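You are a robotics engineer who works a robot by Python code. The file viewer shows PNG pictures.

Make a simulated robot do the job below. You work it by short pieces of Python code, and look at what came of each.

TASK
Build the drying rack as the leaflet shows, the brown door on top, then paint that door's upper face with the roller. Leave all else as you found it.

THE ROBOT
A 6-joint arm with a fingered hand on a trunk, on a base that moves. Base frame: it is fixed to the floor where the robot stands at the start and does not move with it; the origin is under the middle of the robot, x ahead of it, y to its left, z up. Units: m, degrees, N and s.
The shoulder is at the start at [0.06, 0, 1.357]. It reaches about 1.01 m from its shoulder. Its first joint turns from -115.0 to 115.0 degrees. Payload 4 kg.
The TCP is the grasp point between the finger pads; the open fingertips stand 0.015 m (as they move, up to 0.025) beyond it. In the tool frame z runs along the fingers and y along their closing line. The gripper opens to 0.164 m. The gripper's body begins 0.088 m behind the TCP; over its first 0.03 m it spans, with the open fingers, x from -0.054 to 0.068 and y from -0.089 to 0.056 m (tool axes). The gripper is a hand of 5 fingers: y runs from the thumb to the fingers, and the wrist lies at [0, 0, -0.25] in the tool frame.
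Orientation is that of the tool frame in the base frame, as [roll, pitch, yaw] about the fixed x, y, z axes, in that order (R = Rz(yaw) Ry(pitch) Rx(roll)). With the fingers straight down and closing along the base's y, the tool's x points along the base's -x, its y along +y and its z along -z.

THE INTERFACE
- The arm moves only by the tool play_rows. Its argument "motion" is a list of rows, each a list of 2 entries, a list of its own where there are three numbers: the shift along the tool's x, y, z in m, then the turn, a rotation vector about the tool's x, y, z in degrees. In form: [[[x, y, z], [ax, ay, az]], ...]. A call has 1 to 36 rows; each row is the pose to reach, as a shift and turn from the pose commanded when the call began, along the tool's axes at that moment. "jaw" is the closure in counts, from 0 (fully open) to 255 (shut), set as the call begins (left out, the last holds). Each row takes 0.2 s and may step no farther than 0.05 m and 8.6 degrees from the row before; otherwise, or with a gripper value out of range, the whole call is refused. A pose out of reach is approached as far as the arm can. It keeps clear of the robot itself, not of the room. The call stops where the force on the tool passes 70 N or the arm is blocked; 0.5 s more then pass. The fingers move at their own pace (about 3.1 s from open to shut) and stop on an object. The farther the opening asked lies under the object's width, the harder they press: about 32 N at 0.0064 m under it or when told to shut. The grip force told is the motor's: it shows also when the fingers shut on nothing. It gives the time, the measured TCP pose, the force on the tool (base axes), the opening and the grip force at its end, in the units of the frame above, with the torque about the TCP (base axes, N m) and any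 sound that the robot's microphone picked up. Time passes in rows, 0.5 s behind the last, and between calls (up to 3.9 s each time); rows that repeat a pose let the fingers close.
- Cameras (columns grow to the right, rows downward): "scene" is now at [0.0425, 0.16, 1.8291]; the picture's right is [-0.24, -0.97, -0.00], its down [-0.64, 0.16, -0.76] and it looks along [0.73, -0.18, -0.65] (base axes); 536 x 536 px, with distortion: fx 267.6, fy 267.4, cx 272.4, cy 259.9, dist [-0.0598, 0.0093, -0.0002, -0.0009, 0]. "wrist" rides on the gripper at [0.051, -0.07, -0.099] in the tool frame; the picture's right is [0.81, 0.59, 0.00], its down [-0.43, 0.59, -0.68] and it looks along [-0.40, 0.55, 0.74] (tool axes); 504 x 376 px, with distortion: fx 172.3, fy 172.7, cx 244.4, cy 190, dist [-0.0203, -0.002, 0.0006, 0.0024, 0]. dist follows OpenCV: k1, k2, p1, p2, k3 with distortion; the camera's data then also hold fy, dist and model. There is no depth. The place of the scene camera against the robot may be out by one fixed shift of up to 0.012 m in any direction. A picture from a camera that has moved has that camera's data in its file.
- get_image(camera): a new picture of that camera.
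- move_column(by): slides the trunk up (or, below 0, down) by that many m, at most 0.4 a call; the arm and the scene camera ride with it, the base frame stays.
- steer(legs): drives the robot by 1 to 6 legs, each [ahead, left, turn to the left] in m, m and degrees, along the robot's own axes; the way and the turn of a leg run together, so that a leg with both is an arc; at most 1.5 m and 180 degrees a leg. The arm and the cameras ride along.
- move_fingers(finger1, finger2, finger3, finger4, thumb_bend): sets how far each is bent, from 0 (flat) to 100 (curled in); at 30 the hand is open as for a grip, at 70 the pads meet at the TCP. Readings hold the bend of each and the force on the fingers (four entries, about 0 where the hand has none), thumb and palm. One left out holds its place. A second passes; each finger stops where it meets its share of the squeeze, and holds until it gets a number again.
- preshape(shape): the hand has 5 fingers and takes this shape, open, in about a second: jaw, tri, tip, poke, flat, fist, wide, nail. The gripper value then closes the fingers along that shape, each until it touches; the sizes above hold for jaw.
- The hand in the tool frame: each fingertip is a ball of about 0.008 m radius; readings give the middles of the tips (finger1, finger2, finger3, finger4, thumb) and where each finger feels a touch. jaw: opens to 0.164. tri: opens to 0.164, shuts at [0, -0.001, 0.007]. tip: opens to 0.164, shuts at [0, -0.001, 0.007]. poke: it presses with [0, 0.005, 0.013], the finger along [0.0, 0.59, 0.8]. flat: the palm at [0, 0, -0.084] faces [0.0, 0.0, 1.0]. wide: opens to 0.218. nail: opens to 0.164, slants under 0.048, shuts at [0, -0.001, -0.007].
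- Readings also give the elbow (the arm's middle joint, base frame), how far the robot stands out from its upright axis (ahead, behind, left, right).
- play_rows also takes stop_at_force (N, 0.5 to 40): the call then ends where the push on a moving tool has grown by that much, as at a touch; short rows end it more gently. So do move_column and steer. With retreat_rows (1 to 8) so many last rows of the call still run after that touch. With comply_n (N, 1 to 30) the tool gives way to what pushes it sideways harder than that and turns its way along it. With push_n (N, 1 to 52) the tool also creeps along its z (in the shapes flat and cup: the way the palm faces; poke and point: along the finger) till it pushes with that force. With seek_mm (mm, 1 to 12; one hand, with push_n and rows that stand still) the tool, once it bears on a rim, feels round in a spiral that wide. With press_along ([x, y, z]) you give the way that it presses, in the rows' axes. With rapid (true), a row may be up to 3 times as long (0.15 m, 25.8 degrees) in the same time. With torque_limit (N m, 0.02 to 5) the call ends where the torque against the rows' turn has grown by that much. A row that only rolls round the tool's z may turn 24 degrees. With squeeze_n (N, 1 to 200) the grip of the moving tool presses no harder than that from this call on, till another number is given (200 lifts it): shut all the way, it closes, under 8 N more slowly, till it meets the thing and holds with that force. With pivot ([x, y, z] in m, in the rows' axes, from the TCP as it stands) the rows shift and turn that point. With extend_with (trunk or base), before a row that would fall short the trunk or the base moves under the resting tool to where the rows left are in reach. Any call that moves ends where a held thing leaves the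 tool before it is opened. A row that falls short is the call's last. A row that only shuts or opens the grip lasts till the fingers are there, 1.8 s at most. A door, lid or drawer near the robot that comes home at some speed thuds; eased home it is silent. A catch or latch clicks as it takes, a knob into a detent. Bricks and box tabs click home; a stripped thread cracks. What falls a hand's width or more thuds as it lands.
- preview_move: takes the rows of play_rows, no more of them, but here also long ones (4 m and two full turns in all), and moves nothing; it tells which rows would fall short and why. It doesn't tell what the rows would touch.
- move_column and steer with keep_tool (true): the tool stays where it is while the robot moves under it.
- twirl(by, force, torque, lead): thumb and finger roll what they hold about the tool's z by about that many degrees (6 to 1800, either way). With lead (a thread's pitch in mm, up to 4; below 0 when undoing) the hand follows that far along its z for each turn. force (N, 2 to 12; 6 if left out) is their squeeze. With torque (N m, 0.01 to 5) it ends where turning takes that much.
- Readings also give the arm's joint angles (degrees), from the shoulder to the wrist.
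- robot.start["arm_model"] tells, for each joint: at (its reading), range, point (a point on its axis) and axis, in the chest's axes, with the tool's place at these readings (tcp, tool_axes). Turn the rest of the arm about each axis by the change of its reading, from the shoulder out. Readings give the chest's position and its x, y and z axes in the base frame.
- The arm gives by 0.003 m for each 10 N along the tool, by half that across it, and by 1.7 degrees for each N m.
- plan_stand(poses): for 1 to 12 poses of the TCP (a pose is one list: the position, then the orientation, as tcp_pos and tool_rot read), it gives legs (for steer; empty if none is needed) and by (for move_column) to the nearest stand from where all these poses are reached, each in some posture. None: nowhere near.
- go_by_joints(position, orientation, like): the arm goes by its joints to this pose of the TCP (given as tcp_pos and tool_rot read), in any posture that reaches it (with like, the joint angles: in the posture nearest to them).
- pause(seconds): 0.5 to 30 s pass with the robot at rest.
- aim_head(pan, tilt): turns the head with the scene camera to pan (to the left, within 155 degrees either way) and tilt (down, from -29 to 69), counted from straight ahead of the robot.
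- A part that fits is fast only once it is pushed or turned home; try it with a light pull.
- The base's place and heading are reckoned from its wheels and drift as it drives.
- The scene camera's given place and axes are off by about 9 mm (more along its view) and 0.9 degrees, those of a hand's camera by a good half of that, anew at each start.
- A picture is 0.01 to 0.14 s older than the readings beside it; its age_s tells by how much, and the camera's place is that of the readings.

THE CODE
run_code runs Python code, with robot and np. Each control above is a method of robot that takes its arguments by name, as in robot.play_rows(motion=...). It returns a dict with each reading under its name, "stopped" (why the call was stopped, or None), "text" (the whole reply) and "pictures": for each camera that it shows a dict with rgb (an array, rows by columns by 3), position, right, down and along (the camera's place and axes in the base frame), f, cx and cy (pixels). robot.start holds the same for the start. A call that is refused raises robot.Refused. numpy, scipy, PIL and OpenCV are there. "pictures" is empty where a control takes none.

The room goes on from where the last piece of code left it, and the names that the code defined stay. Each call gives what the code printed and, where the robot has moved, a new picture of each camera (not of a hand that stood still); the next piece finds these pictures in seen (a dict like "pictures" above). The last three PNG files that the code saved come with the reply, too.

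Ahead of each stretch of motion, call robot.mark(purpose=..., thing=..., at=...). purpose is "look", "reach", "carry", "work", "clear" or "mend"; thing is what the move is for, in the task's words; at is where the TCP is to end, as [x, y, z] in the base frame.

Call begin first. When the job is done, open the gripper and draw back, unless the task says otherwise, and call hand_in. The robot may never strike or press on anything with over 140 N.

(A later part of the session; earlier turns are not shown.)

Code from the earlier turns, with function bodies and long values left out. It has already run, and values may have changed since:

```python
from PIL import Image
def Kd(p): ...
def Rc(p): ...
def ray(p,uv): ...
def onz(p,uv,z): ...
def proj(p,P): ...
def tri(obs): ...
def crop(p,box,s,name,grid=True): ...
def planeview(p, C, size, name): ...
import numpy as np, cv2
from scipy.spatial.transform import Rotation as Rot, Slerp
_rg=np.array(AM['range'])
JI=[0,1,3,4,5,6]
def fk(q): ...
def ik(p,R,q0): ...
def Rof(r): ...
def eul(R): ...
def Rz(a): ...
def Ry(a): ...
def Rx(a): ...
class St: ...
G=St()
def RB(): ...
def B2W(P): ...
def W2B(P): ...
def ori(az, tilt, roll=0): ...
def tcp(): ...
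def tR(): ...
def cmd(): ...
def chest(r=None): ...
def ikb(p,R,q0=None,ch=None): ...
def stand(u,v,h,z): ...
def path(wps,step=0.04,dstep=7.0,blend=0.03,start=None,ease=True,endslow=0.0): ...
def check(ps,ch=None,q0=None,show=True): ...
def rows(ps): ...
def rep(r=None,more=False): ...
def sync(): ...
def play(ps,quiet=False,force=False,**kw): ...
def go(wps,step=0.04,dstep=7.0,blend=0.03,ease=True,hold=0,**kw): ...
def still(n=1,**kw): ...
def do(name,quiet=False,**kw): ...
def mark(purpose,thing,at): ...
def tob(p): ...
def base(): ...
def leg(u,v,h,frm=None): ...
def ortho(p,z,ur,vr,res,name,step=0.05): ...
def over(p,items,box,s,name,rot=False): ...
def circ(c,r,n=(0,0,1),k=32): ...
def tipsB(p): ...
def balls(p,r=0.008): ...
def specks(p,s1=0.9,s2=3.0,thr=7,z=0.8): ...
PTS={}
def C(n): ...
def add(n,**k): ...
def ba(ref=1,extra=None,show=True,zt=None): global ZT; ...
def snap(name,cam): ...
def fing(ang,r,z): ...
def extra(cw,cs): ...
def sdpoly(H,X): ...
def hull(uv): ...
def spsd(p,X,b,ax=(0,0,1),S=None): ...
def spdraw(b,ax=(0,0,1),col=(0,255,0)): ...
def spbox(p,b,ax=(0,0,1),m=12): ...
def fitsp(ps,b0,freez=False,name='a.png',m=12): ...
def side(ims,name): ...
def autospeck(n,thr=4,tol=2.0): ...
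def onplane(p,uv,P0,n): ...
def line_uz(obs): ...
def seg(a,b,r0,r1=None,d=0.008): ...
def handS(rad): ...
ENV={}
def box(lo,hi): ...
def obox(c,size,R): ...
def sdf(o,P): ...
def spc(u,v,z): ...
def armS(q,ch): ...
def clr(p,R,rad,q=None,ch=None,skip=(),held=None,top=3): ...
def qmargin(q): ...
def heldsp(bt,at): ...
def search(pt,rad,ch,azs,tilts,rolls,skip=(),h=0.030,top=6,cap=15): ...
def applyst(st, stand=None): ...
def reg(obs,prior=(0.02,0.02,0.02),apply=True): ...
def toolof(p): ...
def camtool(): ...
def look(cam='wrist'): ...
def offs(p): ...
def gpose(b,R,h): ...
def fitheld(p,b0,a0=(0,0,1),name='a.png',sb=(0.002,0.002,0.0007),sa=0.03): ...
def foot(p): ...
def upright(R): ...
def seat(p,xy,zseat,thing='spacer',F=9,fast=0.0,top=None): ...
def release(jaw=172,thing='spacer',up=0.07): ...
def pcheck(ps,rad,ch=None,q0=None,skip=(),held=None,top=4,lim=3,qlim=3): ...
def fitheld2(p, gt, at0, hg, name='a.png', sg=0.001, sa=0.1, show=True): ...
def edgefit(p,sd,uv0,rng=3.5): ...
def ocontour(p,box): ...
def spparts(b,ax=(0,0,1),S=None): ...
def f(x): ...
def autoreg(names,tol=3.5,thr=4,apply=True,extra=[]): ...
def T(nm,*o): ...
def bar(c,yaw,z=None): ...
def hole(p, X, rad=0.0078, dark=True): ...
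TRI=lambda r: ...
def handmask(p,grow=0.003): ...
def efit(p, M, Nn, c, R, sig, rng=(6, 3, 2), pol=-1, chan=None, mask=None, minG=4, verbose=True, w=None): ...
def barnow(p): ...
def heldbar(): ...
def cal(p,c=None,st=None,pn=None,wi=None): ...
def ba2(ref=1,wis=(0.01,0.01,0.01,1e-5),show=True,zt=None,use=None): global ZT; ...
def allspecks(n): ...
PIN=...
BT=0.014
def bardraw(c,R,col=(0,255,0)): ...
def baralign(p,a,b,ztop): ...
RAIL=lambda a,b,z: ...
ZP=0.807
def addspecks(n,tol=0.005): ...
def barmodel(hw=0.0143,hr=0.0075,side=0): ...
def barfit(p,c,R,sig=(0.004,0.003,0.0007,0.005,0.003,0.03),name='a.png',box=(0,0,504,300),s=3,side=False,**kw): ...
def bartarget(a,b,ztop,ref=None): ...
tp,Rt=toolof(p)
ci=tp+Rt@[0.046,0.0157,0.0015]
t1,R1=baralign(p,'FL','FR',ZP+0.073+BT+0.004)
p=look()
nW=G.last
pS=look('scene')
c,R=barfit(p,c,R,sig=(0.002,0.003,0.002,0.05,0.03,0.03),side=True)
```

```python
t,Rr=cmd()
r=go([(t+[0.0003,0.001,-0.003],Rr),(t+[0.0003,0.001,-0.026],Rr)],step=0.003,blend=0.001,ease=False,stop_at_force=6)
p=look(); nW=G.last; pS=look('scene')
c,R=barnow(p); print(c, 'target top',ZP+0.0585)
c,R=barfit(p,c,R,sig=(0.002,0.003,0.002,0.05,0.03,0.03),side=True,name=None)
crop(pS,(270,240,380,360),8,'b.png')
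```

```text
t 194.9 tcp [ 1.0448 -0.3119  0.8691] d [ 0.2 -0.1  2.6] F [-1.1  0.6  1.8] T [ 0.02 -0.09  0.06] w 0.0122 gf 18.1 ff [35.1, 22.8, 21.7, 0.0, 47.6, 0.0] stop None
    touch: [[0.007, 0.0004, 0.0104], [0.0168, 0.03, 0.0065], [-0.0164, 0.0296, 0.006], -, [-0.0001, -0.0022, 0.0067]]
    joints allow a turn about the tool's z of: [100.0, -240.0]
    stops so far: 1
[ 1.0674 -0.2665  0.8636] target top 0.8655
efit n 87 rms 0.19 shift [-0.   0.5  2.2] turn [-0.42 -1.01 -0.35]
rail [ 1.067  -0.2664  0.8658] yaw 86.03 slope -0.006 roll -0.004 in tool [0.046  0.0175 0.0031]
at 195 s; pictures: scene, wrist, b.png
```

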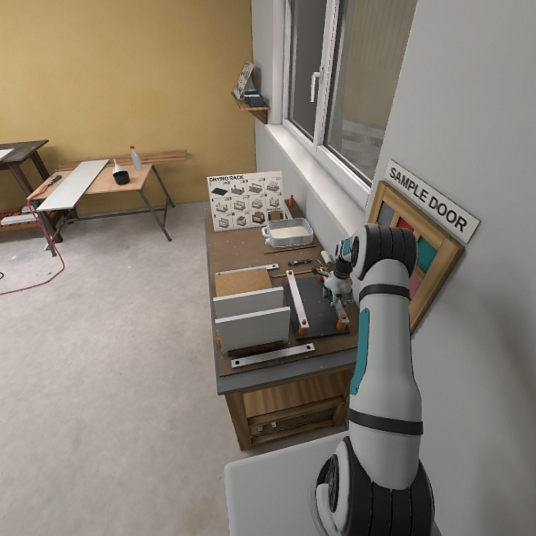

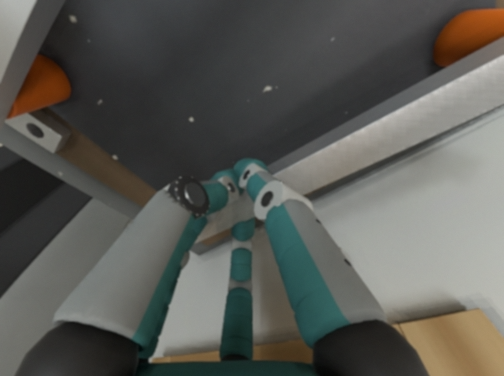

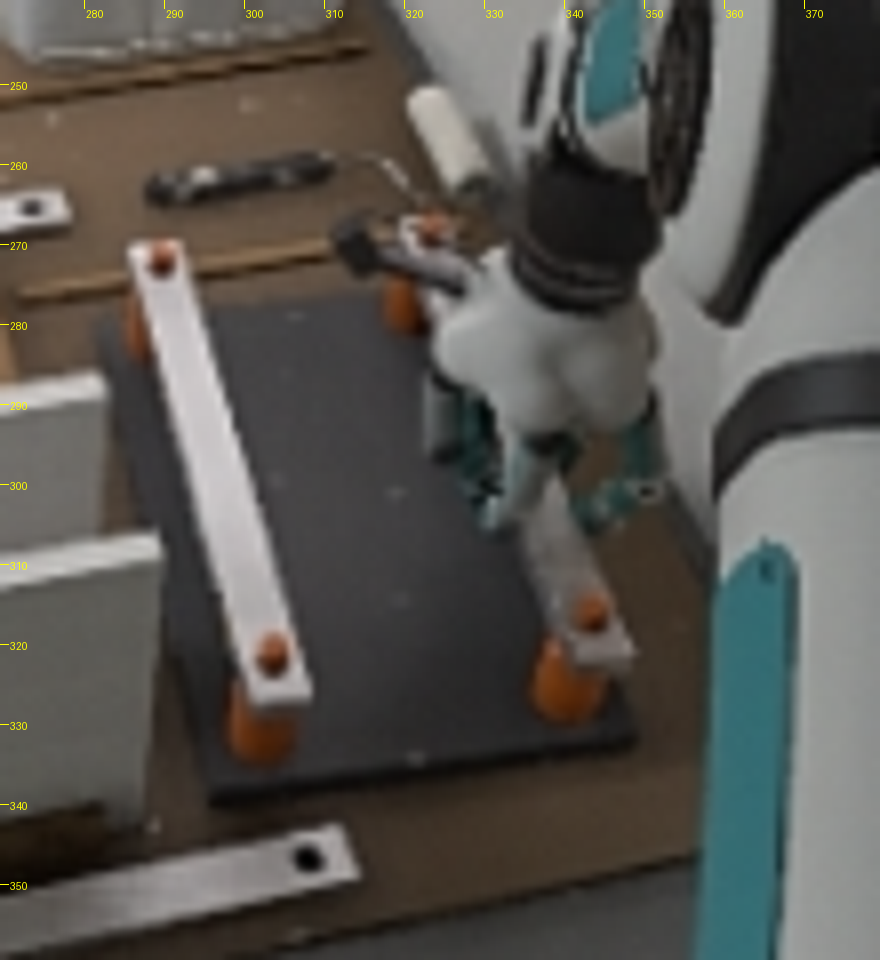

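```python
rep(more=True); print(_rg, chest())
print(ENV['railN1'],ENV['door1'],ENV['door2'],ENV['stand1'],ENV['plate'],ENV['FL1'])
ENV['railF1']=obox([1.0645,-0.268,ZP+0.0585-0.007],[0.3,0.028,0.014],Rz(86))
RC=np.array([0.9877,-0.265]); RY=-4.0
def doorpath(lean,dep,pitch,zbot,c0=(0.719,-0.3155,0.989)):
    R0=Ry(-lean)@ori(90,0,180); tip=np.array(c0)-[0,0,dep]; t0=tip-R0@[0,0.007,0.007]
    Rf=Rz(RY)@Rx(90-pitch)@R0; tipf=np.r_[RC,zbot+0.006]+Rz(RY)@[0,-0.1+dep,0]; tf=tipf-Rf@[0,0.007,0.007]
    return (t0,R0),(tf,Rf)
for lean in (0,8,16):
    a,b=doorpath(lean,0.035,10,ZP+0.0585)
    ps=path([(cmd()[0]+[0,0,0.18],None),(a[0]+[0,0,0.07],a[1]),a]); Q,E=check(ps)
    ps=path([(a[0]+[0,0,0.06],a[1]),(a[0]+[0.03,0,0.12],Rx(20)@a[1]),(b[0]+[0,0,0.12],Rz(RY)@Rx(50)@a[1]),b],start=a); Q,E=check(ps,q0=Q[-1]); print(Q[::2].round(0))
```

```text
t 194.9 tcp [ 1.0448 -0.3119  0.8691] d [ 0.2 -0.1  2.6] F [-1.1  0.6  1.8] T [ 0.02 -0.09  0.06] w 0.0122 gf 18.1 ff [35.1, 22.8, 21.7, 0.0, 47.6, 0.0] stop None
    bend: [67.0, 56.0, 56.0, 68.0, 70.0]
    fingertips: [[0.0087, -0.0026, 0.0096], [0.0175, 0.0332, 0.0057], [-0.0172, 0.0321, 0.006], [-0.01, -0.0027, 0.0074], [-0.0004, -0.0034, 0.0051]]
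    touch: [[0.007, 0.0004, 0.0104], [0.0168, 0.03, 0.0065], [-0.0164, 0.0296, 0.006], -, [-0.0001, -0.0022, 0.0067]]
    joint angles: [22.7, 56.2, 0.0, 77.8, 3.8, 45.9, 68.4]
    joints allow a turn about the tool's z of: [100.0, -240.0]
    robot x, y, heading: [0.9273, -0.8544, 96.0]
    chest position: [0.9267, -0.8565, 1.2072]
    stops so far: 1
[[-112.  112.]
 [ -18.  155.]
 [   0.    0.]
 [   2.  147.]
 [-164.  164.]
 [ -81.   81.]
 [-172.  172.]] (array([ 0.8193, -0.9633,  1.2072]), array([[-0.0132, -0.9999, -0.    ],
       [ 0.9999, -0.0132,  0.0018],
       [-0.0018,  0.    ,  1.    ]]))
('b', array([ 0.9123, -0.2614,  0.8589]), array([0.15 , 0.014, 0.007]), array([[ 0.0698, -0.9976,  0.    ],
       [ 0.9976,  0.0698,  0.    ],
       [ 0.    ,  0.    ,  1.    ]])) ('b', array([ 0.719 , -0.3157,  0.889 ]), array([0.12  , 0.0063, 0.1   ]), array([[1., 0., 0.],
       [0., 1., 0.],
       [0., 0., 1.]])) ('b', array([ 0.719 , -0.4055,  0.889 ]), array([0.12  , 0.0065, 0.1   ]), array([[1., 0., 0.],
       [0., 1., 0.],
       [0., 0., 1.]])) ('b', array([ 0.72  , -0.316 ,  0.8065]), array([0.1   , 0.019 , 0.0175]), array([[1., 0., 0.],
       [0., 1., 0.],
       [0., 0., 1.]])) ('b', array([ 0.988, -0.264,  0.798]), array([0.1  , 0.155, 0.009]), array([[ 0.9976,  0.0698,  0.    ],
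       [-0.0698,  0.9976, -0.    ],
       [-0.    ,  0.    ,  1.    ]])) ('s', array([ 1.0695, -0.142 ,  0.8074]))
n 21 maxerr 56.2 qmin [-4. 35.  0. 77.  0. 47. 69.] qmax [ 23.  56.   0.  90.  11.  62. 172.] end [ -4.  42.   0.  90.  11.  47. 172.] dq 10
n 17 maxerr 55.8 qmin [-4. 19.  0. 90.  7.  3. -1.] qmax [ 25.  63.   0. 128. 160.  81. 172.] end [ 25.  63.   0. 119. 159.  81.  -1.] dq 72
[[ -4.  40.   0.  90.  10.  48. 172.]
 [ -3.  33.   0.  93.  10.  49. 172.]
 [ -3.  23.   0. 104.  10.  35. 172.]
 [  1.  19.   0. 115.   8.  19. 172.]
 [  8.  19.   0. 123.  72.   3. 104.]
 [ 19.  24.   0. 127. 147.  20.  21.]
 [ 24.  36.   0. 128. 157.  44.   7.]
 [ 25.  54.   0. 124. 160.  71.   1.]
 [ 25.  63.   0. 119. 159.  81.  -1.]]
n 21 maxerr 87.0 qmin [-5. 34.  0. 77. -7. 47. 69.] qmax [ 23.  56.   0.  90.   6.  62. 172.] end [ -5.  42.   0.  90.   6.  47. 172.] dq 10
n 17 maxerr 86.8 qmin [ -5.  18.   0.  89.  -6. -81.  86.] qmax [ 19.  62.   0. 130.  94.  51. 172.] end [ 19.  62.   0. 120.  -6. -81. 172.] dq 89
[[ -5.  41.   0.  90.   6.  49. 172.]
 [ -4.  33.   0.  92.   5.  49. 172.]
 [ -2.  23.   0. 105.   6.  34. 172.]
 [  2.  19.   0. 115.   6.  17. 172.]
 [  4.  20.   0. 123.  94.  -8.  86.]
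 [ 14.  24.   0. 128.   3. -19. 170.]
 [ 16.  36.   0. 130.   0. -45. 172.]
 [ 18.  54.   0. 125.  -3. -72. 172.]
 [ 19.  62.   0. 120.  -6. -81. 172.]]
n 21 maxerr 117.4 qmin [ -6.  33.   0.  77. -14.  48.  69.] qmax [ 23.  56.   0.  92.   3.  61. 172.] end [ -5.  42.   0.  88.   1.  49. 172.] dq 11
n 17 maxerr 117.4 qmin [ -5.  18.   0.  87.   0. -81.  90.] qmax [ 13.  63.   0. 129.  93.  53. 172.] end [ 13.  63.   0. 120.   9. -81. 172.] dq 90
[[ -5.  41.   0.  88.   1.  50. 172.]
 [ -5.  34.   0.  91.   0.  51. 172.]
 [ -2.  23.   0. 104.   2.  34. 172.]
 [  3.  18.   0. 116.   3.  16. 172.]
 [ -1.  21.   0. 122.  93. -19.  90.]
 [  9.  25.   0. 127.  34. -23. 145.]
 [ 13.  36.   0. 129.  12. -46. 167.]
 [ 13.  54.   0. 125.  10. -72. 172.]
 [ 13.  63.   0. 120.   9. -81. 172.]]
at 195 s; pictures: none, as the robot has not moved
```

```python
def doorpath(lean,dep,pitch,zbot,c0=(0.719,-0.4055,0.989),skew=0,pre=0):
    R0=Rx(pre)@Ry(-lean)@ori(90+skew,0,180); tip=np.array(c0)-[0,0,dep]; t0=tip-R0@[0,0.007,0.007]
    Rf=Rz(RY)@Rx(90-pitch-pre)@R0; tipf=np.r_[RC,zbot+0.006]+Rz(RY)@[0,-0.1+dep,0]; tf=tipf-Rf@[0,0.007,0.007]
    return (t0,R0),(tf,Rf)
def wrist_sols(p,R,ch):
    # all wrist branches, ignoring the limits of joints 5-7
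    global _rg
    old=_rg.copy(); _rg=_rg.astype(float).copy(); _rg[4]=[-400,400]; _rg[5]=[-170,170]; _rg[6]=[-400,400]
    try:
        best=None
        for q7 in (0,170):
            q,e=ikb(p,R,[10,45,0,95,0,30,q7],ch)
            if best is None or e<best[1]: best=(q,e)
            if e<0.5: break
    finally: _rg=old
    q,e=best; w=lambda a:(a+180)%360-180
    if q[5]<0: q[4]+=180;q[5]*=-1;q[6]+=180
    q[4]=w(q[4]);q[6]=w(q[6]); return q,e
for bu,cz in ((0.82,1.207),(0.82,1.10),(0.70,1.10),(0.60,1.10)):
    ch=stand(bu,-0.963,90.8,cz)
    for lean in (-15,0,15,25):
        a,b=doorpath(lean,0.035,15,ZP+0.0585); m=(b[0]+[0,-0.05,0.17],Rz(RY)@Rx(15)@a[1])
        print(bu,cz,lean,*[ '%s %.0f'%(q[[0,1,3,4,5,6]].round(0),e) for q,e in (wrist_sols(*x,ch) for x in (a,m,b))])
print(G.r['trunk travel left (down, up)'])
```

```text
0.82 1.207 -15 [ -3.  32. 108.  23.  41. 166.] 0 [ 27.  23. 108.  28.  45. 136.] 0 [ 34.  61. 115. 135.  73.   7.] 0
0.82 1.207 0 [ -10.   32.  107.    0.   42. -169.] 0 [ 20.  19. 112.   7.  35. 159.] 0 [ 25.  60. 120. 160.  75.  -0.] 0
0.82 1.207 15 [ -17.   35.  103.  -19.   49. -148.] 0 [  12.   19.  114.  -24.   33. -166.] 0 [  14.   60.  121. -174.   77.   -4.] 0
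0.82 1.207 25 [ -22.   38.  100.  -28.   56. -139.] 0 [   7.   20.  115.  -43.   37. -146.] 0 [   7.   61.  119. -157.   77.   -6.] 0
0.82 1.1 -15 [ -3.  21. 106.  19.  53. 172.] 0 [ 27.  15. 102.  23.  57. 144.] 0 [ 34.  44. 124. 133.  67.  13.] 0
0.82 1.1 0 [ -10.   21.  104.    0.   54. -169.] 0 [ 20.  11. 106.   5.  49. 162.] 0 [ 25.  42. 130. 159.  67.   3.] 0
0.82 1.1 15 [ -17.   24.  101.  -16.   60. -153.] 0 [  12.   10.  109.  -18.   46. -175.] 0 [  14.   42.  131. -174.   68.   -5.] 0
0.82 1.1 25 [ -22.   28.   99.  -25.   66. -145.] 0 [   7.   11.  110.  -33.   49. -159.] 0 [   7.   43.  129. -156.   69.  -10.] 0
0.7 1.1 -15 [ 11.  22. 105.  18.  57. 160.] 0 [ 38.  25.  88.  23.  65. 135.] 0 [ 46.  48. 110. 117.  65.  23.] 0
0.7 1.1 0 [  3.  20. 106.   0.  54. 178.] 0 [ 32.  19.  96.   9.  53. 148.] 0 [ 40.  45. 119. 141.  62.  10.] 0
0.7 1.1 15 [  -4.   21.  106.  -18.   56. -164.] 0 [ 26.  15. 101. -13.  45. 169.] 0 [ 31.  44. 124. 168.  63.  -1.] 0
0.7 1.1 25 [  -9.   23.  106.  -29.   59. -153.] 0 [  21.   15.  104.  -30.   44. -174.] 0 [  25.   44.  124. -174.   65.   -8.] 0
0.6 1.1 -15 [ 21.  25. 100.  16.  61. 151.] 0 [ 45.  36.  71.  22.  73. 131.] 0 [ 53.  55.  95. 105.  65.  34.] 0
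0.6 1.1 0 [ 14.  22. 103.   0.  55. 167.] 0 [ 41.  28.  82.  10.  58. 140.] 0 [ 49.  50. 106. 128.  59.  19.] 0
0.6 1.1 15 [   7.   21.  106.  -19.   53. -175.] 0 [ 35.  23.  91.  -8.  46. 156.] 0 [ 42.  47. 113. 155.  58.   4.] 0
0.6 1.1 25 [   2.   22.  107.  -31.   54. -162.] 0 [ 31.  21.  95. -25.  42. 173.] 0 [ 37.  47. 115. 173.  59.  -4.] 0
[-0.736, 0.254]
at 195 s; pictures: none, as the robot has not moved
```

```python
def doorpath(lean,dep,pitch,zbot,c0=(0.719,-0.4055,0.989),skew=0,pre=0,off=0):
    Rn=Rx(pre)@Ry(-lean)@ori(90,0,180); R0=Rx(pre)@Ry(-lean)@ori(90+skew,0,180); tip=np.array(c0)+[off,0,-dep]; t0=tip-Rn@[0,0.007,0.007]
    M=Rz(RY)@Rx(90-pitch-pre); tipf=np.r_[RC,zbot+0.006]+Rz(RY)@[off,-0.1+dep,0]; tf=tipf-M@Rn@[0,0.007,0.007]
    return (t0,R0),(tf,M@R0)
ch=chest()
for lean,skew,off in ((-15,0,0),(-15,0,-0.012),(-12,4,-0.008),(-6,72,0),(-8,72,-0.005)):
  for pitch in (12,20):
    a,b=doorpath(lean,0.035,pitch,ZP+0.0585,skew=skew,off=off)
    qa,_=wrist_sols(*a,ch); qb,_=wrist_sols(*b,ch)
    print(lean,skew,off,pitch,qa[JI].round(0),qb[JI].round(0),clr(*b,0.018,qb,ch,skip=('door2',)),clr(*b,0.035,qb,ch,skip=('door2',),top=2))
```

```text
-15 0 0 12 [ -3.  32. 108.  23.  41. 166.] [ 34.  63. 114. 135.  76.   5.] [(1.3, 'railF1', 'palm'), (2.0, 'FR1', 'prox1'), (26.9, 'plate', 'prox1')] [(-2.4, 'FR1', 'prox1'), (0.9, 'railF1', 'prox1')]
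-15 0 0 20 [ -3.  32. 108.  23.  41. 166.] [ 33.  58. 116. 134.  66.  10.] [(3.0, 'railF1', 'prox1'), (4.5, 'FR1', 'prox1'), (31.2, 'NR1', 'prox2')] [(-2.3, 'FR1', 'prox1'), (1.0, 'railF1', 'prox1')]
-15 0 -0.012 12 [ -4.  32. 108.  23.  41. 167.] [ 32.  63. 115. 137.  77.   5.] [(12.1, 'railF1', 'palm'), (14.0, 'FR1', 'prox1'), (19.1, 'NR1', 'prox2')] [(9.6, 'FR1', 'prox1'), (12.1, 'railF1', 'palm')]
-15 0 -0.012 20 [ -4.  32. 108.  23.  41. 167.] [ 32.  58. 117. 136.  67.   9.] [(13.7, 'railF1', 'palm'), (15.8, 'FR1', 'prox1'), (19.4, 'NR1', 'prox2')] [(9.7, 'FR1', 'prox1'), (13.0, 'railF1', 'prox1')]
-12 4 -0.008 12 [ -5.  31. 108.  19.  41. 168.] [ 31.  63. 116. 141.  77.  -1.] [(10.8, 'FR1', 'prox1'), (11.1, 'railF1', 'palm'), (21.1, 'NR1', 'prox3')] [(5.3, 'FR1', 'prox1'), (9.5, 'railF1', 'prox1')]
-12 4 -0.008 20 [ -5.  31. 108.  19.  41. 168.] [ 31.  58. 118. 140.  67.   4.] [(12.7, 'FR1', 'prox1'), (13.1, 'railF1', 'prox1'), (23.1, 'NR1', 'prox2')] [(5.1, 'FR1', 'prox1'), (8.7, 'railF1', 'prox1')]
-6 72 0 12 [ -7.  31. 108.   9.  41. 109.] [ 29.  62. 118. 150.  78. -71.] [(11.7, 'FR1', 'prox2'), (15.2, 'railF1', 'prox2'), (22.9, 'NR1', 'prox3')] [(5.2, 'FR1', 'prox2'), (11.2, 'railF1', 'prox2')]
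-6 72 0 20 [ -7.  31. 108.   9.  41. 109.] [ 28.  57. 120. 149.  67. -68.] [(12.5, 'FR1', 'prox2'), (15.3, 'railF1', 'prox2'), (22.9, 'NR1', 'prox3')] [(4.9, 'FR1', 'prox2'), (9.1, 'railF1', 'prox2')]
-8 72 -0.005 12 [ -7.  31. 108.  12.  41. 106.] [ 29.  63. 117. 147.  78. -70.] [(14.8, 'FR1', 'prox2'), (17.5, 'railF1', 'prox2'), (19.7, 'NR1', 'prox3')] [(8.8, 'FR1', 'prox2'), (12.9, 'NR1', 'prox3')]
-8 72 -0.005 20 [ -7.  31. 108.  12.  41. 106.] [ 29.  57. 119. 147.  67. -67.] [(15.7, 'FR1', 'prox2'), (17.7, 'railF1', 'prox2'), (19.7, 'NR1', 'prox3')] [(8.3, 'FR1', 'prox2'), (12.4, 'railF1', 'prox2')]
at 195 s; pictures: none, as the robot has not moved
```

```python
a,b=doorpath(-15,0.035,15,ZP+0.0585,off=-0.012)
t,Rr=cmd()
pre=(a[0]+[0,0,0.075],a[1])
ps=path([(t+[-0.003,0,0.06],Rr),(t+[-0.06,-0.02,0.16],Rz(-25)@Rr),(np.array([0.80,-0.395,1.05]),Ry(10)@ori(90+15,0,180)),pre],step=0.04,dstep=7.5)
pcheck(ps,0.055,skip=('railF1',)); print(pre[0])
mark('clear','rail',t+[0,0,0.06])
still(1,jaw=112,quiet=True)
play(ps[:4],quiet=True)
mark('reach','white door',pre[0])
play(ps[4:])
p=look(); nW=G.last; pS=look('scene')
rep(more=True)
```

```text
n 16 maxerr 0.0 qmin [-4. 23.  0. 77.  3. 48. 69.] qmax [ 23.  56.   0. 107.  20.  55. 172.] end [ -4.  24.   0. 107.  20.  49. 172.] dq 9
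  clear [(23.5, 'door2', 'tip0', 15), (24.5, 'FR1', 'tip3', 0), (35.8, 'door1', 'tip4', 15), (45.6, 'board', 'prox1', 0)]
Traceback (most recent call last):
  File "code104", line 5, in <module>
    pcheck(ps,0.055,skip=('railF1',)); print(pre[0])
    ~~~~~~^^^^^^^^^^^^^^^^^^^^^^^^^^^
  File "code44", line 10, in pcheck
    assert o[0][0]>=lim and E.max()<2 and min(qmargin(q) for q in Q)>=qlim,'path not clear'
           ^^^^^^^^^^^^^^^^^^^^^^^^^^^^^^^^^^^^^^^^^^^^^^^^^^^^^^^^^^^^^^^
AssertionError: path not clear
at 195 s; pictures: none, as the robot has not moved
```

```python
a,b=doorpath(-8,0.035,15,ZP+0.0585,skew=72,off=-0.005)
t,Rr=cmd()
pre=(a[0]+[0,0,0.075],a[1])
sl=Slerp([0,1],Rot.from_matrix([Rr,a[1]]))
ps=path([(t+[-0.003,0,0.06],Rr),(t+[-0.07,-0.025,0.16],sl(0.3).as_matrix()),(np.array([0.80,-0.395,1.05]),sl(0.85).as_matrix()),pre],step=0.04,dstep=7.5)
pcheck(ps,0.055,skip=('railF1',)); print(pre[0])
mark('clear','rail',t+[0,0,0.06])
still(1,jaw=112,quiet=True)
mark('reach','white door',pre[0])
play(ps)
p=look(); nW=G.last; pS=look('scene')
rep(more=True)
```

```text
n 14 maxerr 0.0 qmin [-7. 23.  0. 77.  3. 48. 69.] qmax [ 23.  56.   0. 107.  11.  56. 109.] end [ -7.  24.   0. 107.  11.  49. 109.] dq 5
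  clear [(24.5, 'FR1', 'tip3', 0), (29.3, 'door2', 'tip1', 13), (35.9, 'door1', 'tip0', 13), (45.6, 'board', 'prox1', 0)]
[ 0.715  -0.3985  1.0359]
t 201.4 tcp [ 0.7144 -0.4001  1.0378] d [-0.6 -1.6  1.9] F [-0.1  1.  -0.3] T [-0.04  0.   -0.01] w 0.0923 gf 0.0 ff [0.1, 0.0, 0.0, 0.0, 0.1, 0.0] stop None
    joints allow a turn about the tool's z of: [60.0, -280.0]
    stops so far: 1
t 201.4 tcp [ 0.7144 -0.4001  1.0378] d [-0.6 -1.6  1.9] F [-0.1  1.  -0.3] T [-0.04  0.   -0.01] w 0.0923 gf 0.0 ff [0.1, 0.0, 0.0, 0.0, 0.1, 0.0] stop None
    bend: [48.0, 47.0, 47.0, 48.0, 48.0]
    fingertips: [[0.0515, -0.0167, 0.0078], [0.032, 0.0447, 0.0062], [-0.0312, 0.0437, 0.0055], [-0.0508, -0.0169, 0.006], [-0.0004, -0.0542, 0.0069]]
    joint angles: [-6.9, 22.9, 0.0, 107.5, 10.6, 48.7, 108.7]
    joints allow a turn about the tool's z of: [60.0, -280.0]
    robot x, y, heading: [0.9273, -0.8544, 96.0]
    chest position: [0.9267, -0.8568, 1.2082]
    stops so far: 1
at 201 s; pictures: scene, wrist
```

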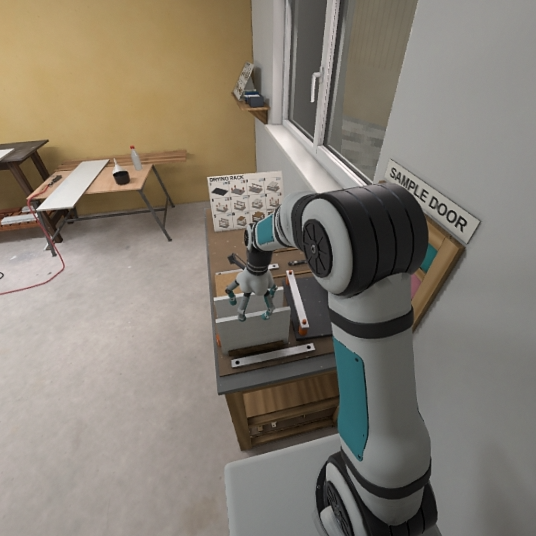

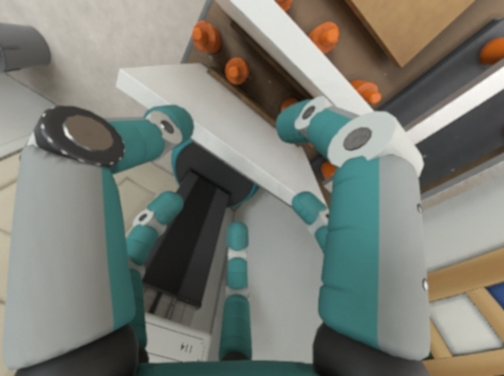

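```python
def boxlines(c,size,R,col=(0,255,0),n=20):
    h=np.array(size)/2; out=[]
    for k in range(3):
        i,j=[m for m in range(3) if m!=k]
        for si in(-1,1):
            for sj in(-1,1):
                P=np.zeros((n,3)); P[:,k]=np.linspace(-h[k],h[k],n); P[:,i]=si*h[i]; P[:,j]=sj*h[j]; out.append((np.array(c)+P@R.T,col))
    return out
def vis(p,items):
    o=[]
    for P,col in items:
        z=(P-p['position'])@Rc(p); k=np.hypot(z[:,0],z[:,1])<2.2*z[:,2]
        if k.sum()>1: o.append((P[k],col))
    return o
it=boxlines([0.719,-0.4055,0.889],[0.24,0.012,0.2],np.eye(3))+boxlines([0.719,-0.3155,0.889],[0.24,0.012,0.2],np.eye(3),(0,255,255))
over(p,vis(p,it),(90,0,450,240),4,'a.png')
crop(p,(170,0,504,190),4,'b.png')
over(pS,vis(pS,it),(200,250,320,380),8,'c.png')
```

```text
at 201 s; pictures: a.png, b.png, c.png
```

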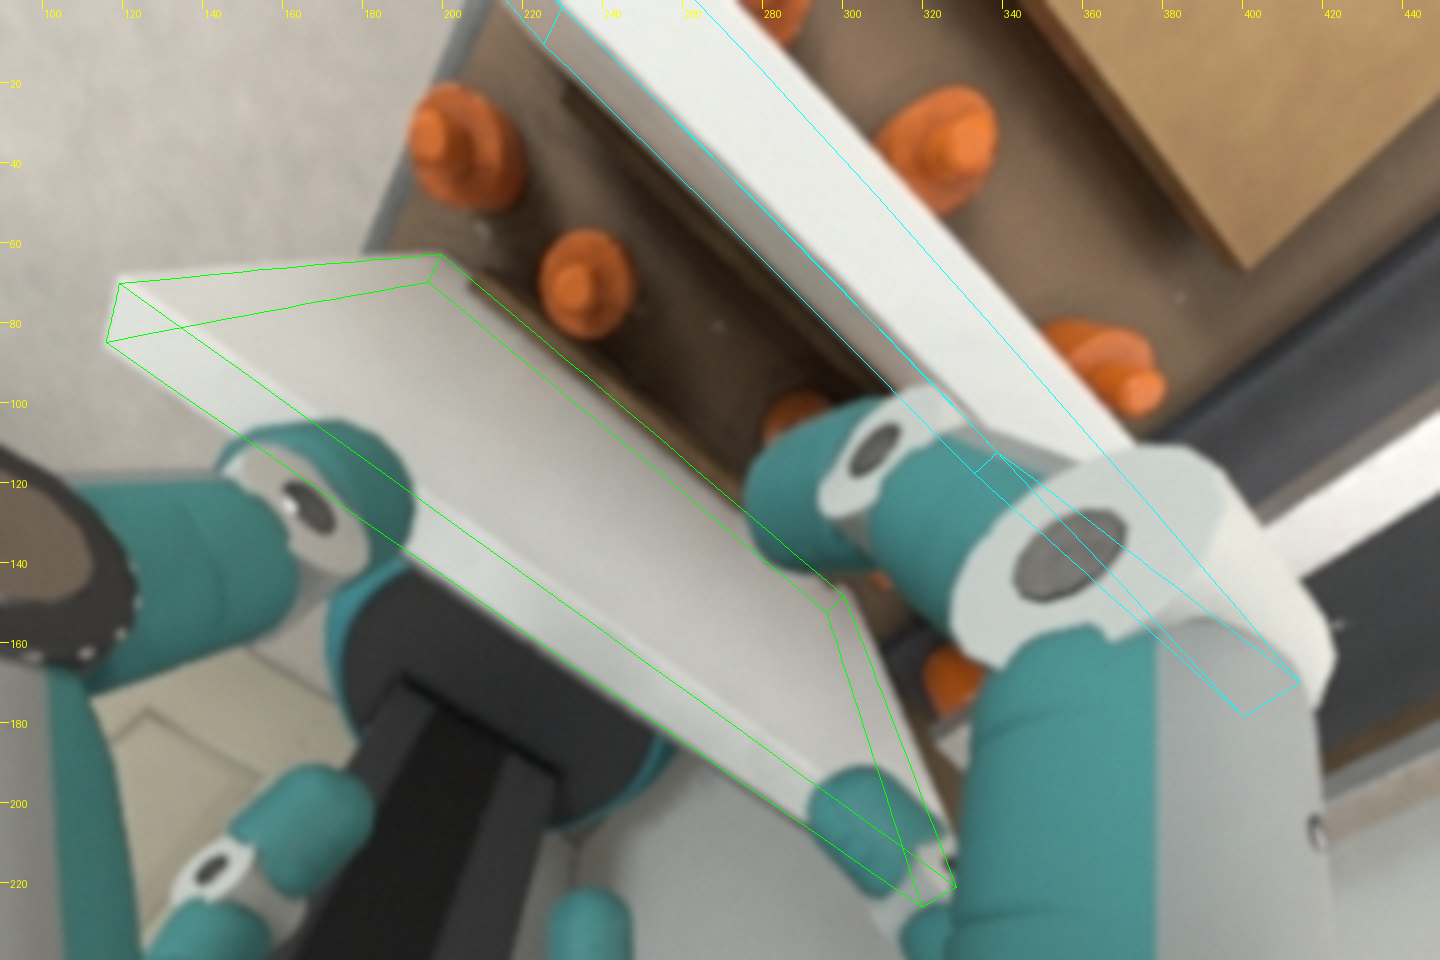

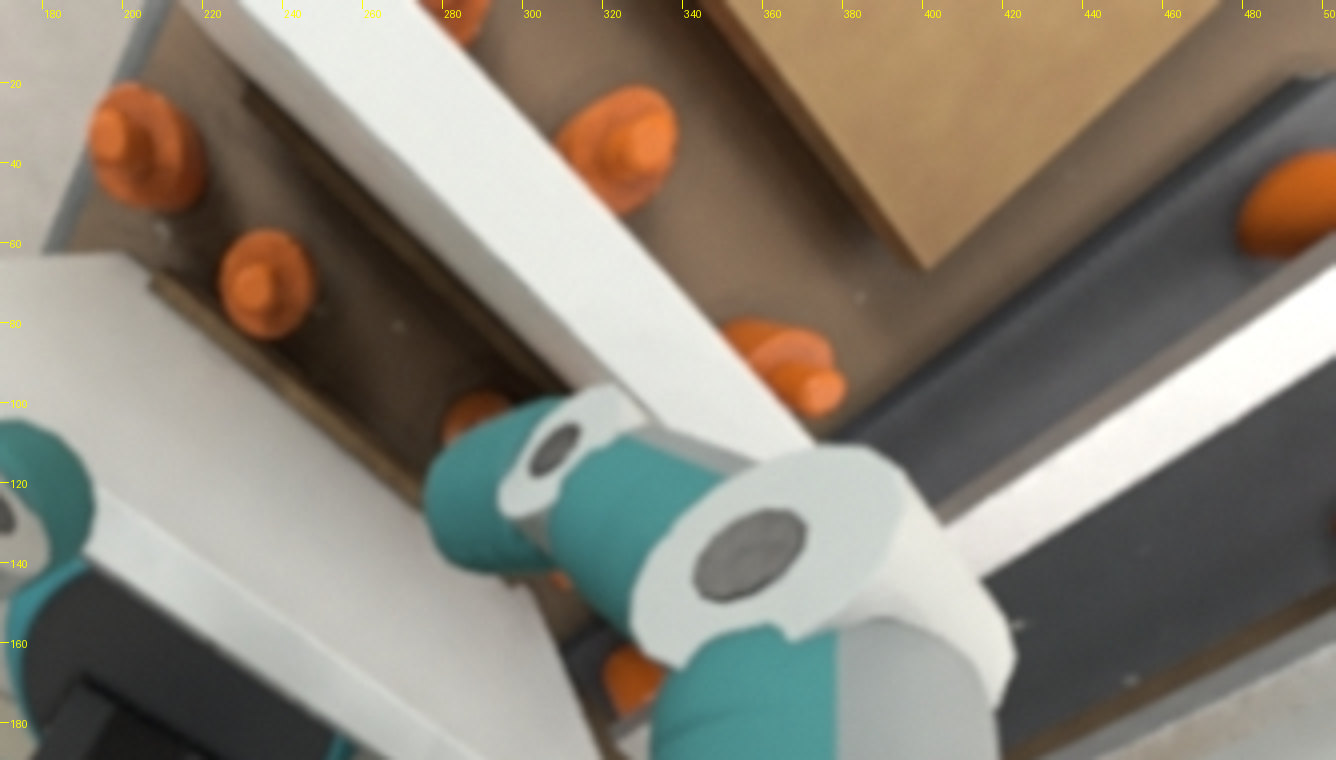

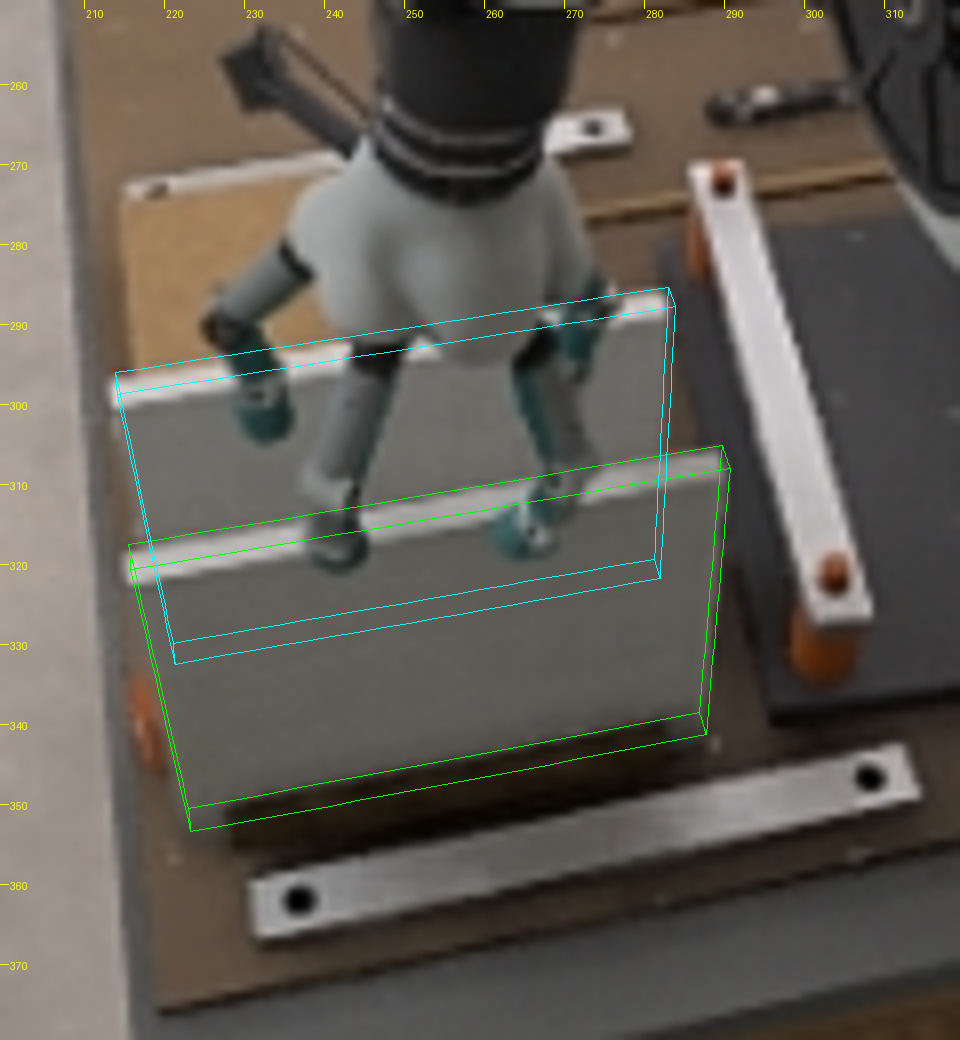

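```python
DT=0.015
pD2=p
for k in 'EFCB': print(k,ENV[k][1].round(4)); 
bE=fitsp([p],ENV['E'][1],name=None); bF=fitsp([p],ENV['F'][1],name=None)
o=offs(p); print('offs',o)
tg=a[0]+[0,0.001,0]+o*[1,1,1]
ps=path([(tg+[0,0,0.04],a[1]),(tg,a[1])],step=0.025,blend=0.01)
ENV['door2']=obox([0.719,-0.4055,0.889],[0.24,DT,0.2],np.eye(3)); ENV['door1']=obox([0.719,-0.315,0.889],[0.24,DT,0.2],np.eye(3))
print(clr(tg-o,a[1],0.054))
mark('reach','white door',tg)
play(ps)
still(1,jaw=255,squeeze_n=30); rep(more=True)
p=look(); nW=G.last
```

```text
E [ 0.6    -0.368   0.7894]
F [ 0.67   -0.368   0.7894]
C [ 0.7299 -0.2704  0.7894]
B [ 0.8266 -0.2762  0.7894]
spacer [ 0.5992 -0.3616  0.7894] rms 0.39 n 120
spacer [ 0.6568 -0.3676  0.7894] rms 0.44 n 106
offs [-0.0007  0.0017 -0.0026]
[(-3.5, 'door1', 'mid0'), (7.9, 'door2', 'tip1'), (78.0, 'H', 'tip1')]
t 203.0 tcp [ 0.7149 -0.3942  0.9598] d [0.7 1.6 1.5] F [-0.7  0.1 -0.8] T [-0.01 -0.01  0.02] w 0.0923 gf 0.2 ff [0.1, 0.1, 0.0, 0.0, 0.1, 0.1] stop None
    joints allow a turn about the tool's z of: [60.0, -280.0]
    stops so far: 1
t 205.7 tcp [ 0.7146 -0.3942  0.9601] d [0.4 1.6 1.8] F [-0.  -0.4  0.3] T [ 0.    0.   -0.02] w 0.0198 gf 0.1 ff [0.1, 0.2, 1.1, 1.4, 1.8, 0.0] stop None
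    mean force: [0.09, -0.15, 0.14]
    touch: [-, -, [-0.01, 0.0199, 0.0071], [-0.0208, -0.0094, 0.0074], [-0.0062, -0.0137, 0.0065]]
    joints allow a turn about the tool's z of: [60.0, -280.0]
    stops so far: 1
t 205.7 tcp [ 0.7146 -0.3942  0.9601] d [0.4 1.6 1.8] F [-0.  -0.4  0.3] T [ 0.    0.   -0.02] w 0.0198 gf 0.1 ff [0.1, 0.2, 1.1, 1.4, 1.8, 0.0] stop None
    mean force: [0.09, -0.15, 0.14]
    bend: [67.0, 64.0, 60.0, 60.0, 67.0]
    fingertips: [[0.0137, -0.0039, 0.0075], [0.0122, 0.0149, 0.0069], [-0.017, 0.0221, 0.0065], [-0.0268, -0.0082, 0.0075], [0.0004, -0.0165, 0.0082]]
    touch: [-, -, [-0.01, 0.0199, 0.0071], [-0.0208, -0.0094, 0.0074], [-0.0062, -0.0137, 0.0065]]
    joint angles: [-6.9, 31.5, 0.0, 107.6, 12.4, 40.1, 106.3]
    joints allow a turn about the tool's z of: [60.0, -280.0]
    robot x, y, heading: [0.9273, -0.8544, 96.0]
    chest position: [0.9265, -0.8566, 1.2082]
    stops so far: 1
at 206 s; pictures: scene, wrist
```

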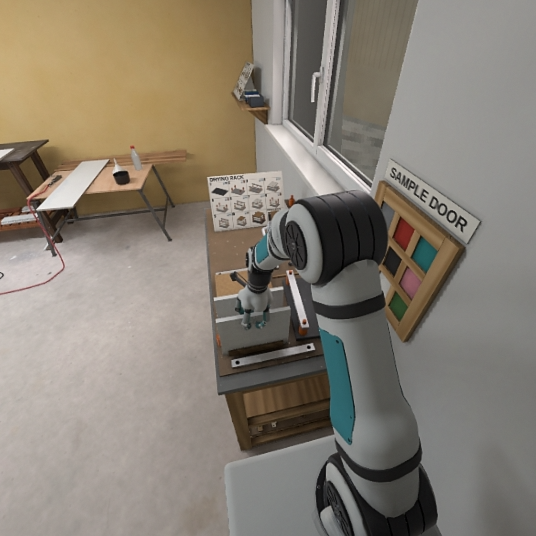

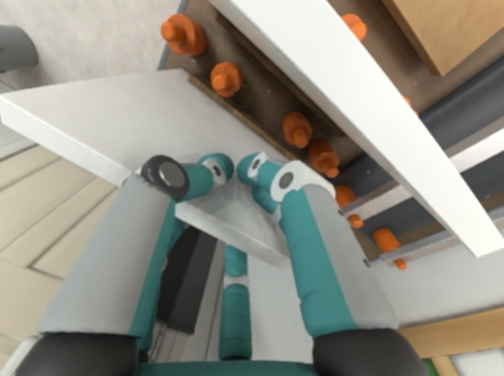

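```python
still(3); rep(more=True)
p=look(); nW=G.last
it=boxlines([0.719,-0.4055,0.889],[0.24,DT,0.2],np.eye(3))+boxlines([0.719,-0.315,0.889],[0.24,DT,0.2],np.eye(3),(0,255,255))
over(p,vis(p,it),(0,0,504,300),3,'a.png')
```

```text
t 207.4 tcp [ 0.7147 -0.3939  0.9597] d [0.4 1.9 1.4] F [ 0.6  1.2 -0.1] T [0.19 0.02 0.08] w 0.0069 gf 30.2 ff [0.1, 0.0, 23.1, 24.6, 1.0, 0.0] stop None
    mean force: [-0.33, 0.51, 0.47]
    touch: [-, -, [-0.0157, 0.0107, 0.0042], [-0.0192, -0.003, 0.0048], [-0.0078, -0.0164, -0.012]]
    joints allow a turn about the tool's z of: [60.0, -280.0]
    stops so far: 1
t 207.4 tcp [ 0.7147 -0.3939  0.9597] d [0.4 1.9 1.4] F [ 0.6  1.2 -0.1] T [0.19 0.02 0.08] w 0.0069 gf 30.2 ff [0.1, 0.0, 23.1, 24.6, 1.0, 0.0] stop None
    mean force: [-0.33, 0.51, 0.47]
    bend: [70.0, 67.0, 64.0, 64.0, 70.0]
    fingertips: [[0.0037, 0.0009, 0.0089], [0.0051, 0.0096, 0.0082], [-0.0194, 0.0123, 0.0041], [-0.0234, -0.0007, 0.0043], [0.0003, -0.0066, 0.0066]]
    touch: [-, -, [-0.0157, 0.0107, 0.0042], [-0.0192, -0.003, 0.0048], [-0.0078, -0.0164, -0.012]]
    joint angles: [-6.9, 31.3, 0.0, 107.9, 12.4, 39.7, 106.0]
    joints allow a turn about the tool's z of: [60.0, -280.0]
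    robot x, y, heading: [0.9274, -0.8544, 96.0]
    chest position: [0.9255, -0.8568, 1.2076]
    stops so far: 1
at 207 s; pictures: scene, wrist, a.png
```

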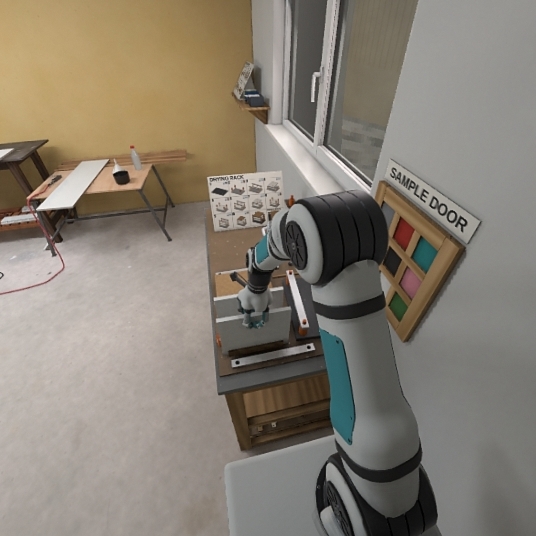

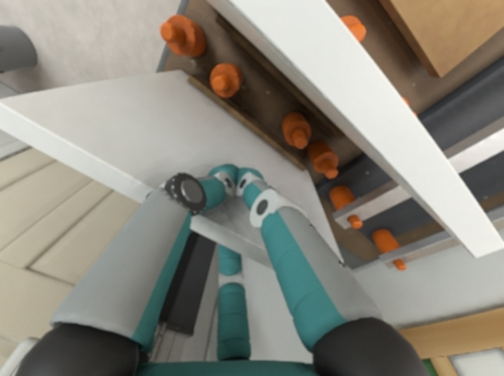

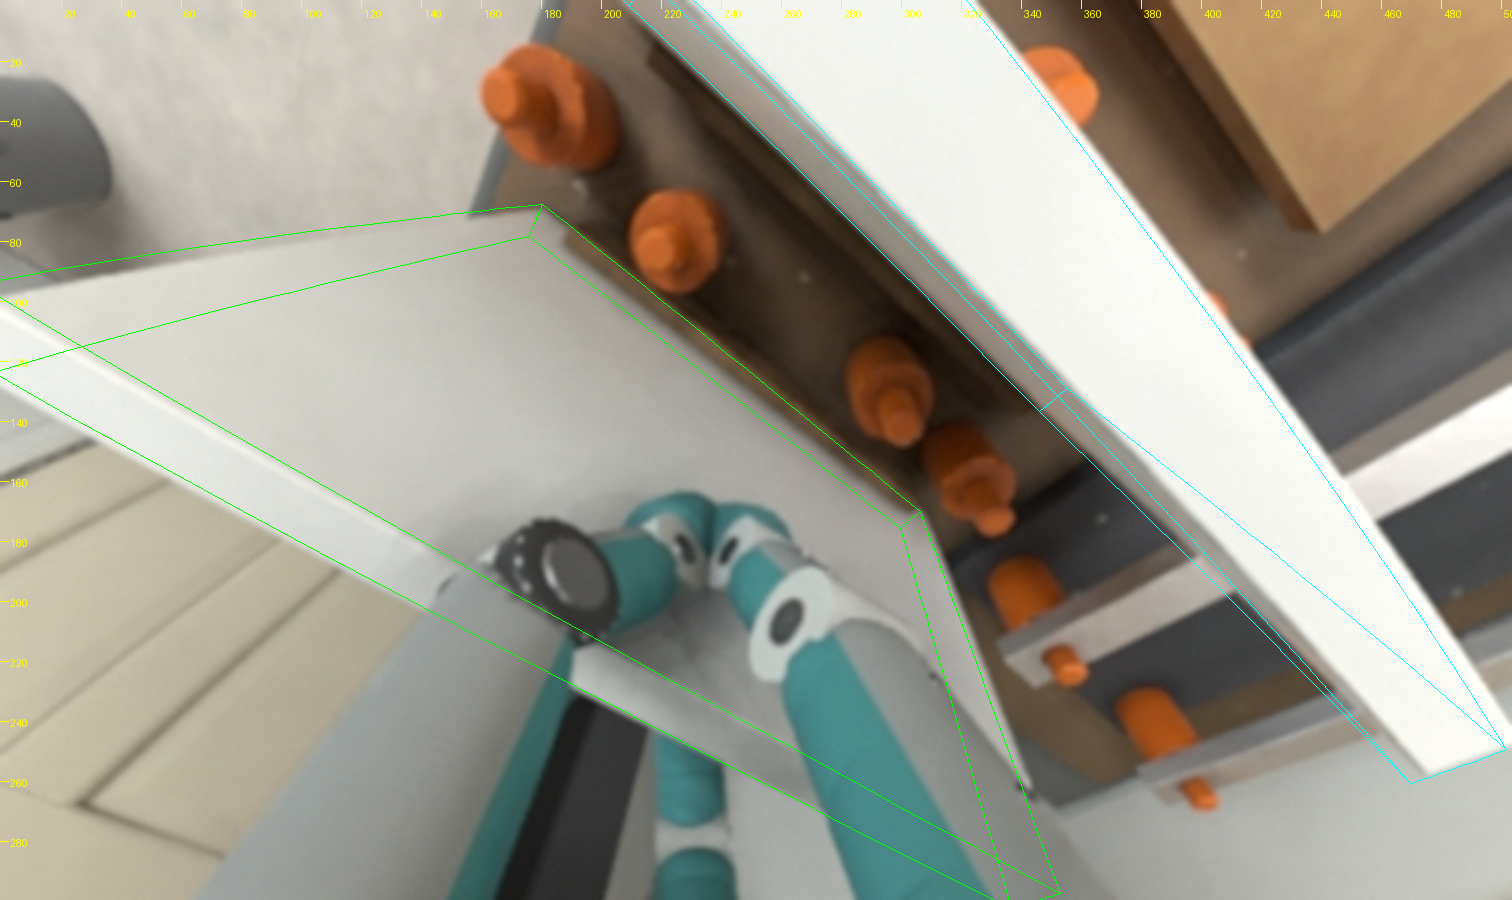

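```python
t,Rr=cmd()
mark('carry','white door',b[0])
go([(t+[0,0,0.025],Rr)],step=0.012,hold=2); rep(more=True)
p=look(); nW=G.last; pS=look('scene')
it=boxlines([0.719,-0.4055,0.889+0.025],[0.24,DT,0.2],np.eye(3))+boxlines([0.719,-0.315,0.889],[0.24,DT,0.2],np.eye(3),(0,255,255))
over(p,vis(p,it),(0,0,504,300),3,'a.png'); over(pS,vis(pS,it),(200,250,320,380),8,'c.png')
```

```text
t 209.5 tcp [ 0.7149 -0.3966  0.9845] d [ 0.7 -0.8  1.2] F [-0.6  1.8 -4. ] T [0.24 0.06 0.11] w 0.0068 gf 29.7 ff [0.0, 0.1, 23.4, 25.1, 0.6, 0.1] stop None
    mean force: [-0.25, 1.03, -5.09]
    touch: [-, -, [-0.0147, 0.0115, 0.0033], [-0.0186, -0.0015, 0.0035], [-0.0084, -0.0146, -0.0116]]
    joints allow a turn about the tool's z of: [60.0, -280.0]
    stops so far: 1
t 209.5 tcp [ 0.7149 -0.3966  0.9845] d [ 0.7 -0.8  1.2] F [-0.6  1.8 -4. ] T [0.24 0.06 0.11] w 0.0068 gf 29.7 ff [0.0, 0.1, 23.4, 25.1, 0.6, 0.1] stop None
    mean force: [-0.25, 1.03, -5.09]
    bend: [70.0, 67.0, 64.0, 64.0, 70.0]
    fingertips: [[0.0037, 0.0009, 0.0089], [0.0051, 0.0096, 0.0082], [-0.0194, 0.0123, 0.0041], [-0.0234, -0.0007, 0.0043], [0.0003, -0.0066, 0.0066]]
    touch: [-, -, [-0.0147, 0.0115, 0.0033], [-0.0186, -0.0015, 0.0035], [-0.0084, -0.0146, -0.0116]]
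    joint angles: [-6.9, 28.5, 0.0, 108.0, 12.0, 42.4, 107.0]
    joints allow a turn about the tool's z of: [60.0, -280.0]
    robot x, y, heading: [0.9273, -0.8544, 96.0]
    chest position: [0.9255, -0.8568, 1.2077]
    stops so far: 1
at 210 s; pictures: scene, wrist, a.png, c.png
```

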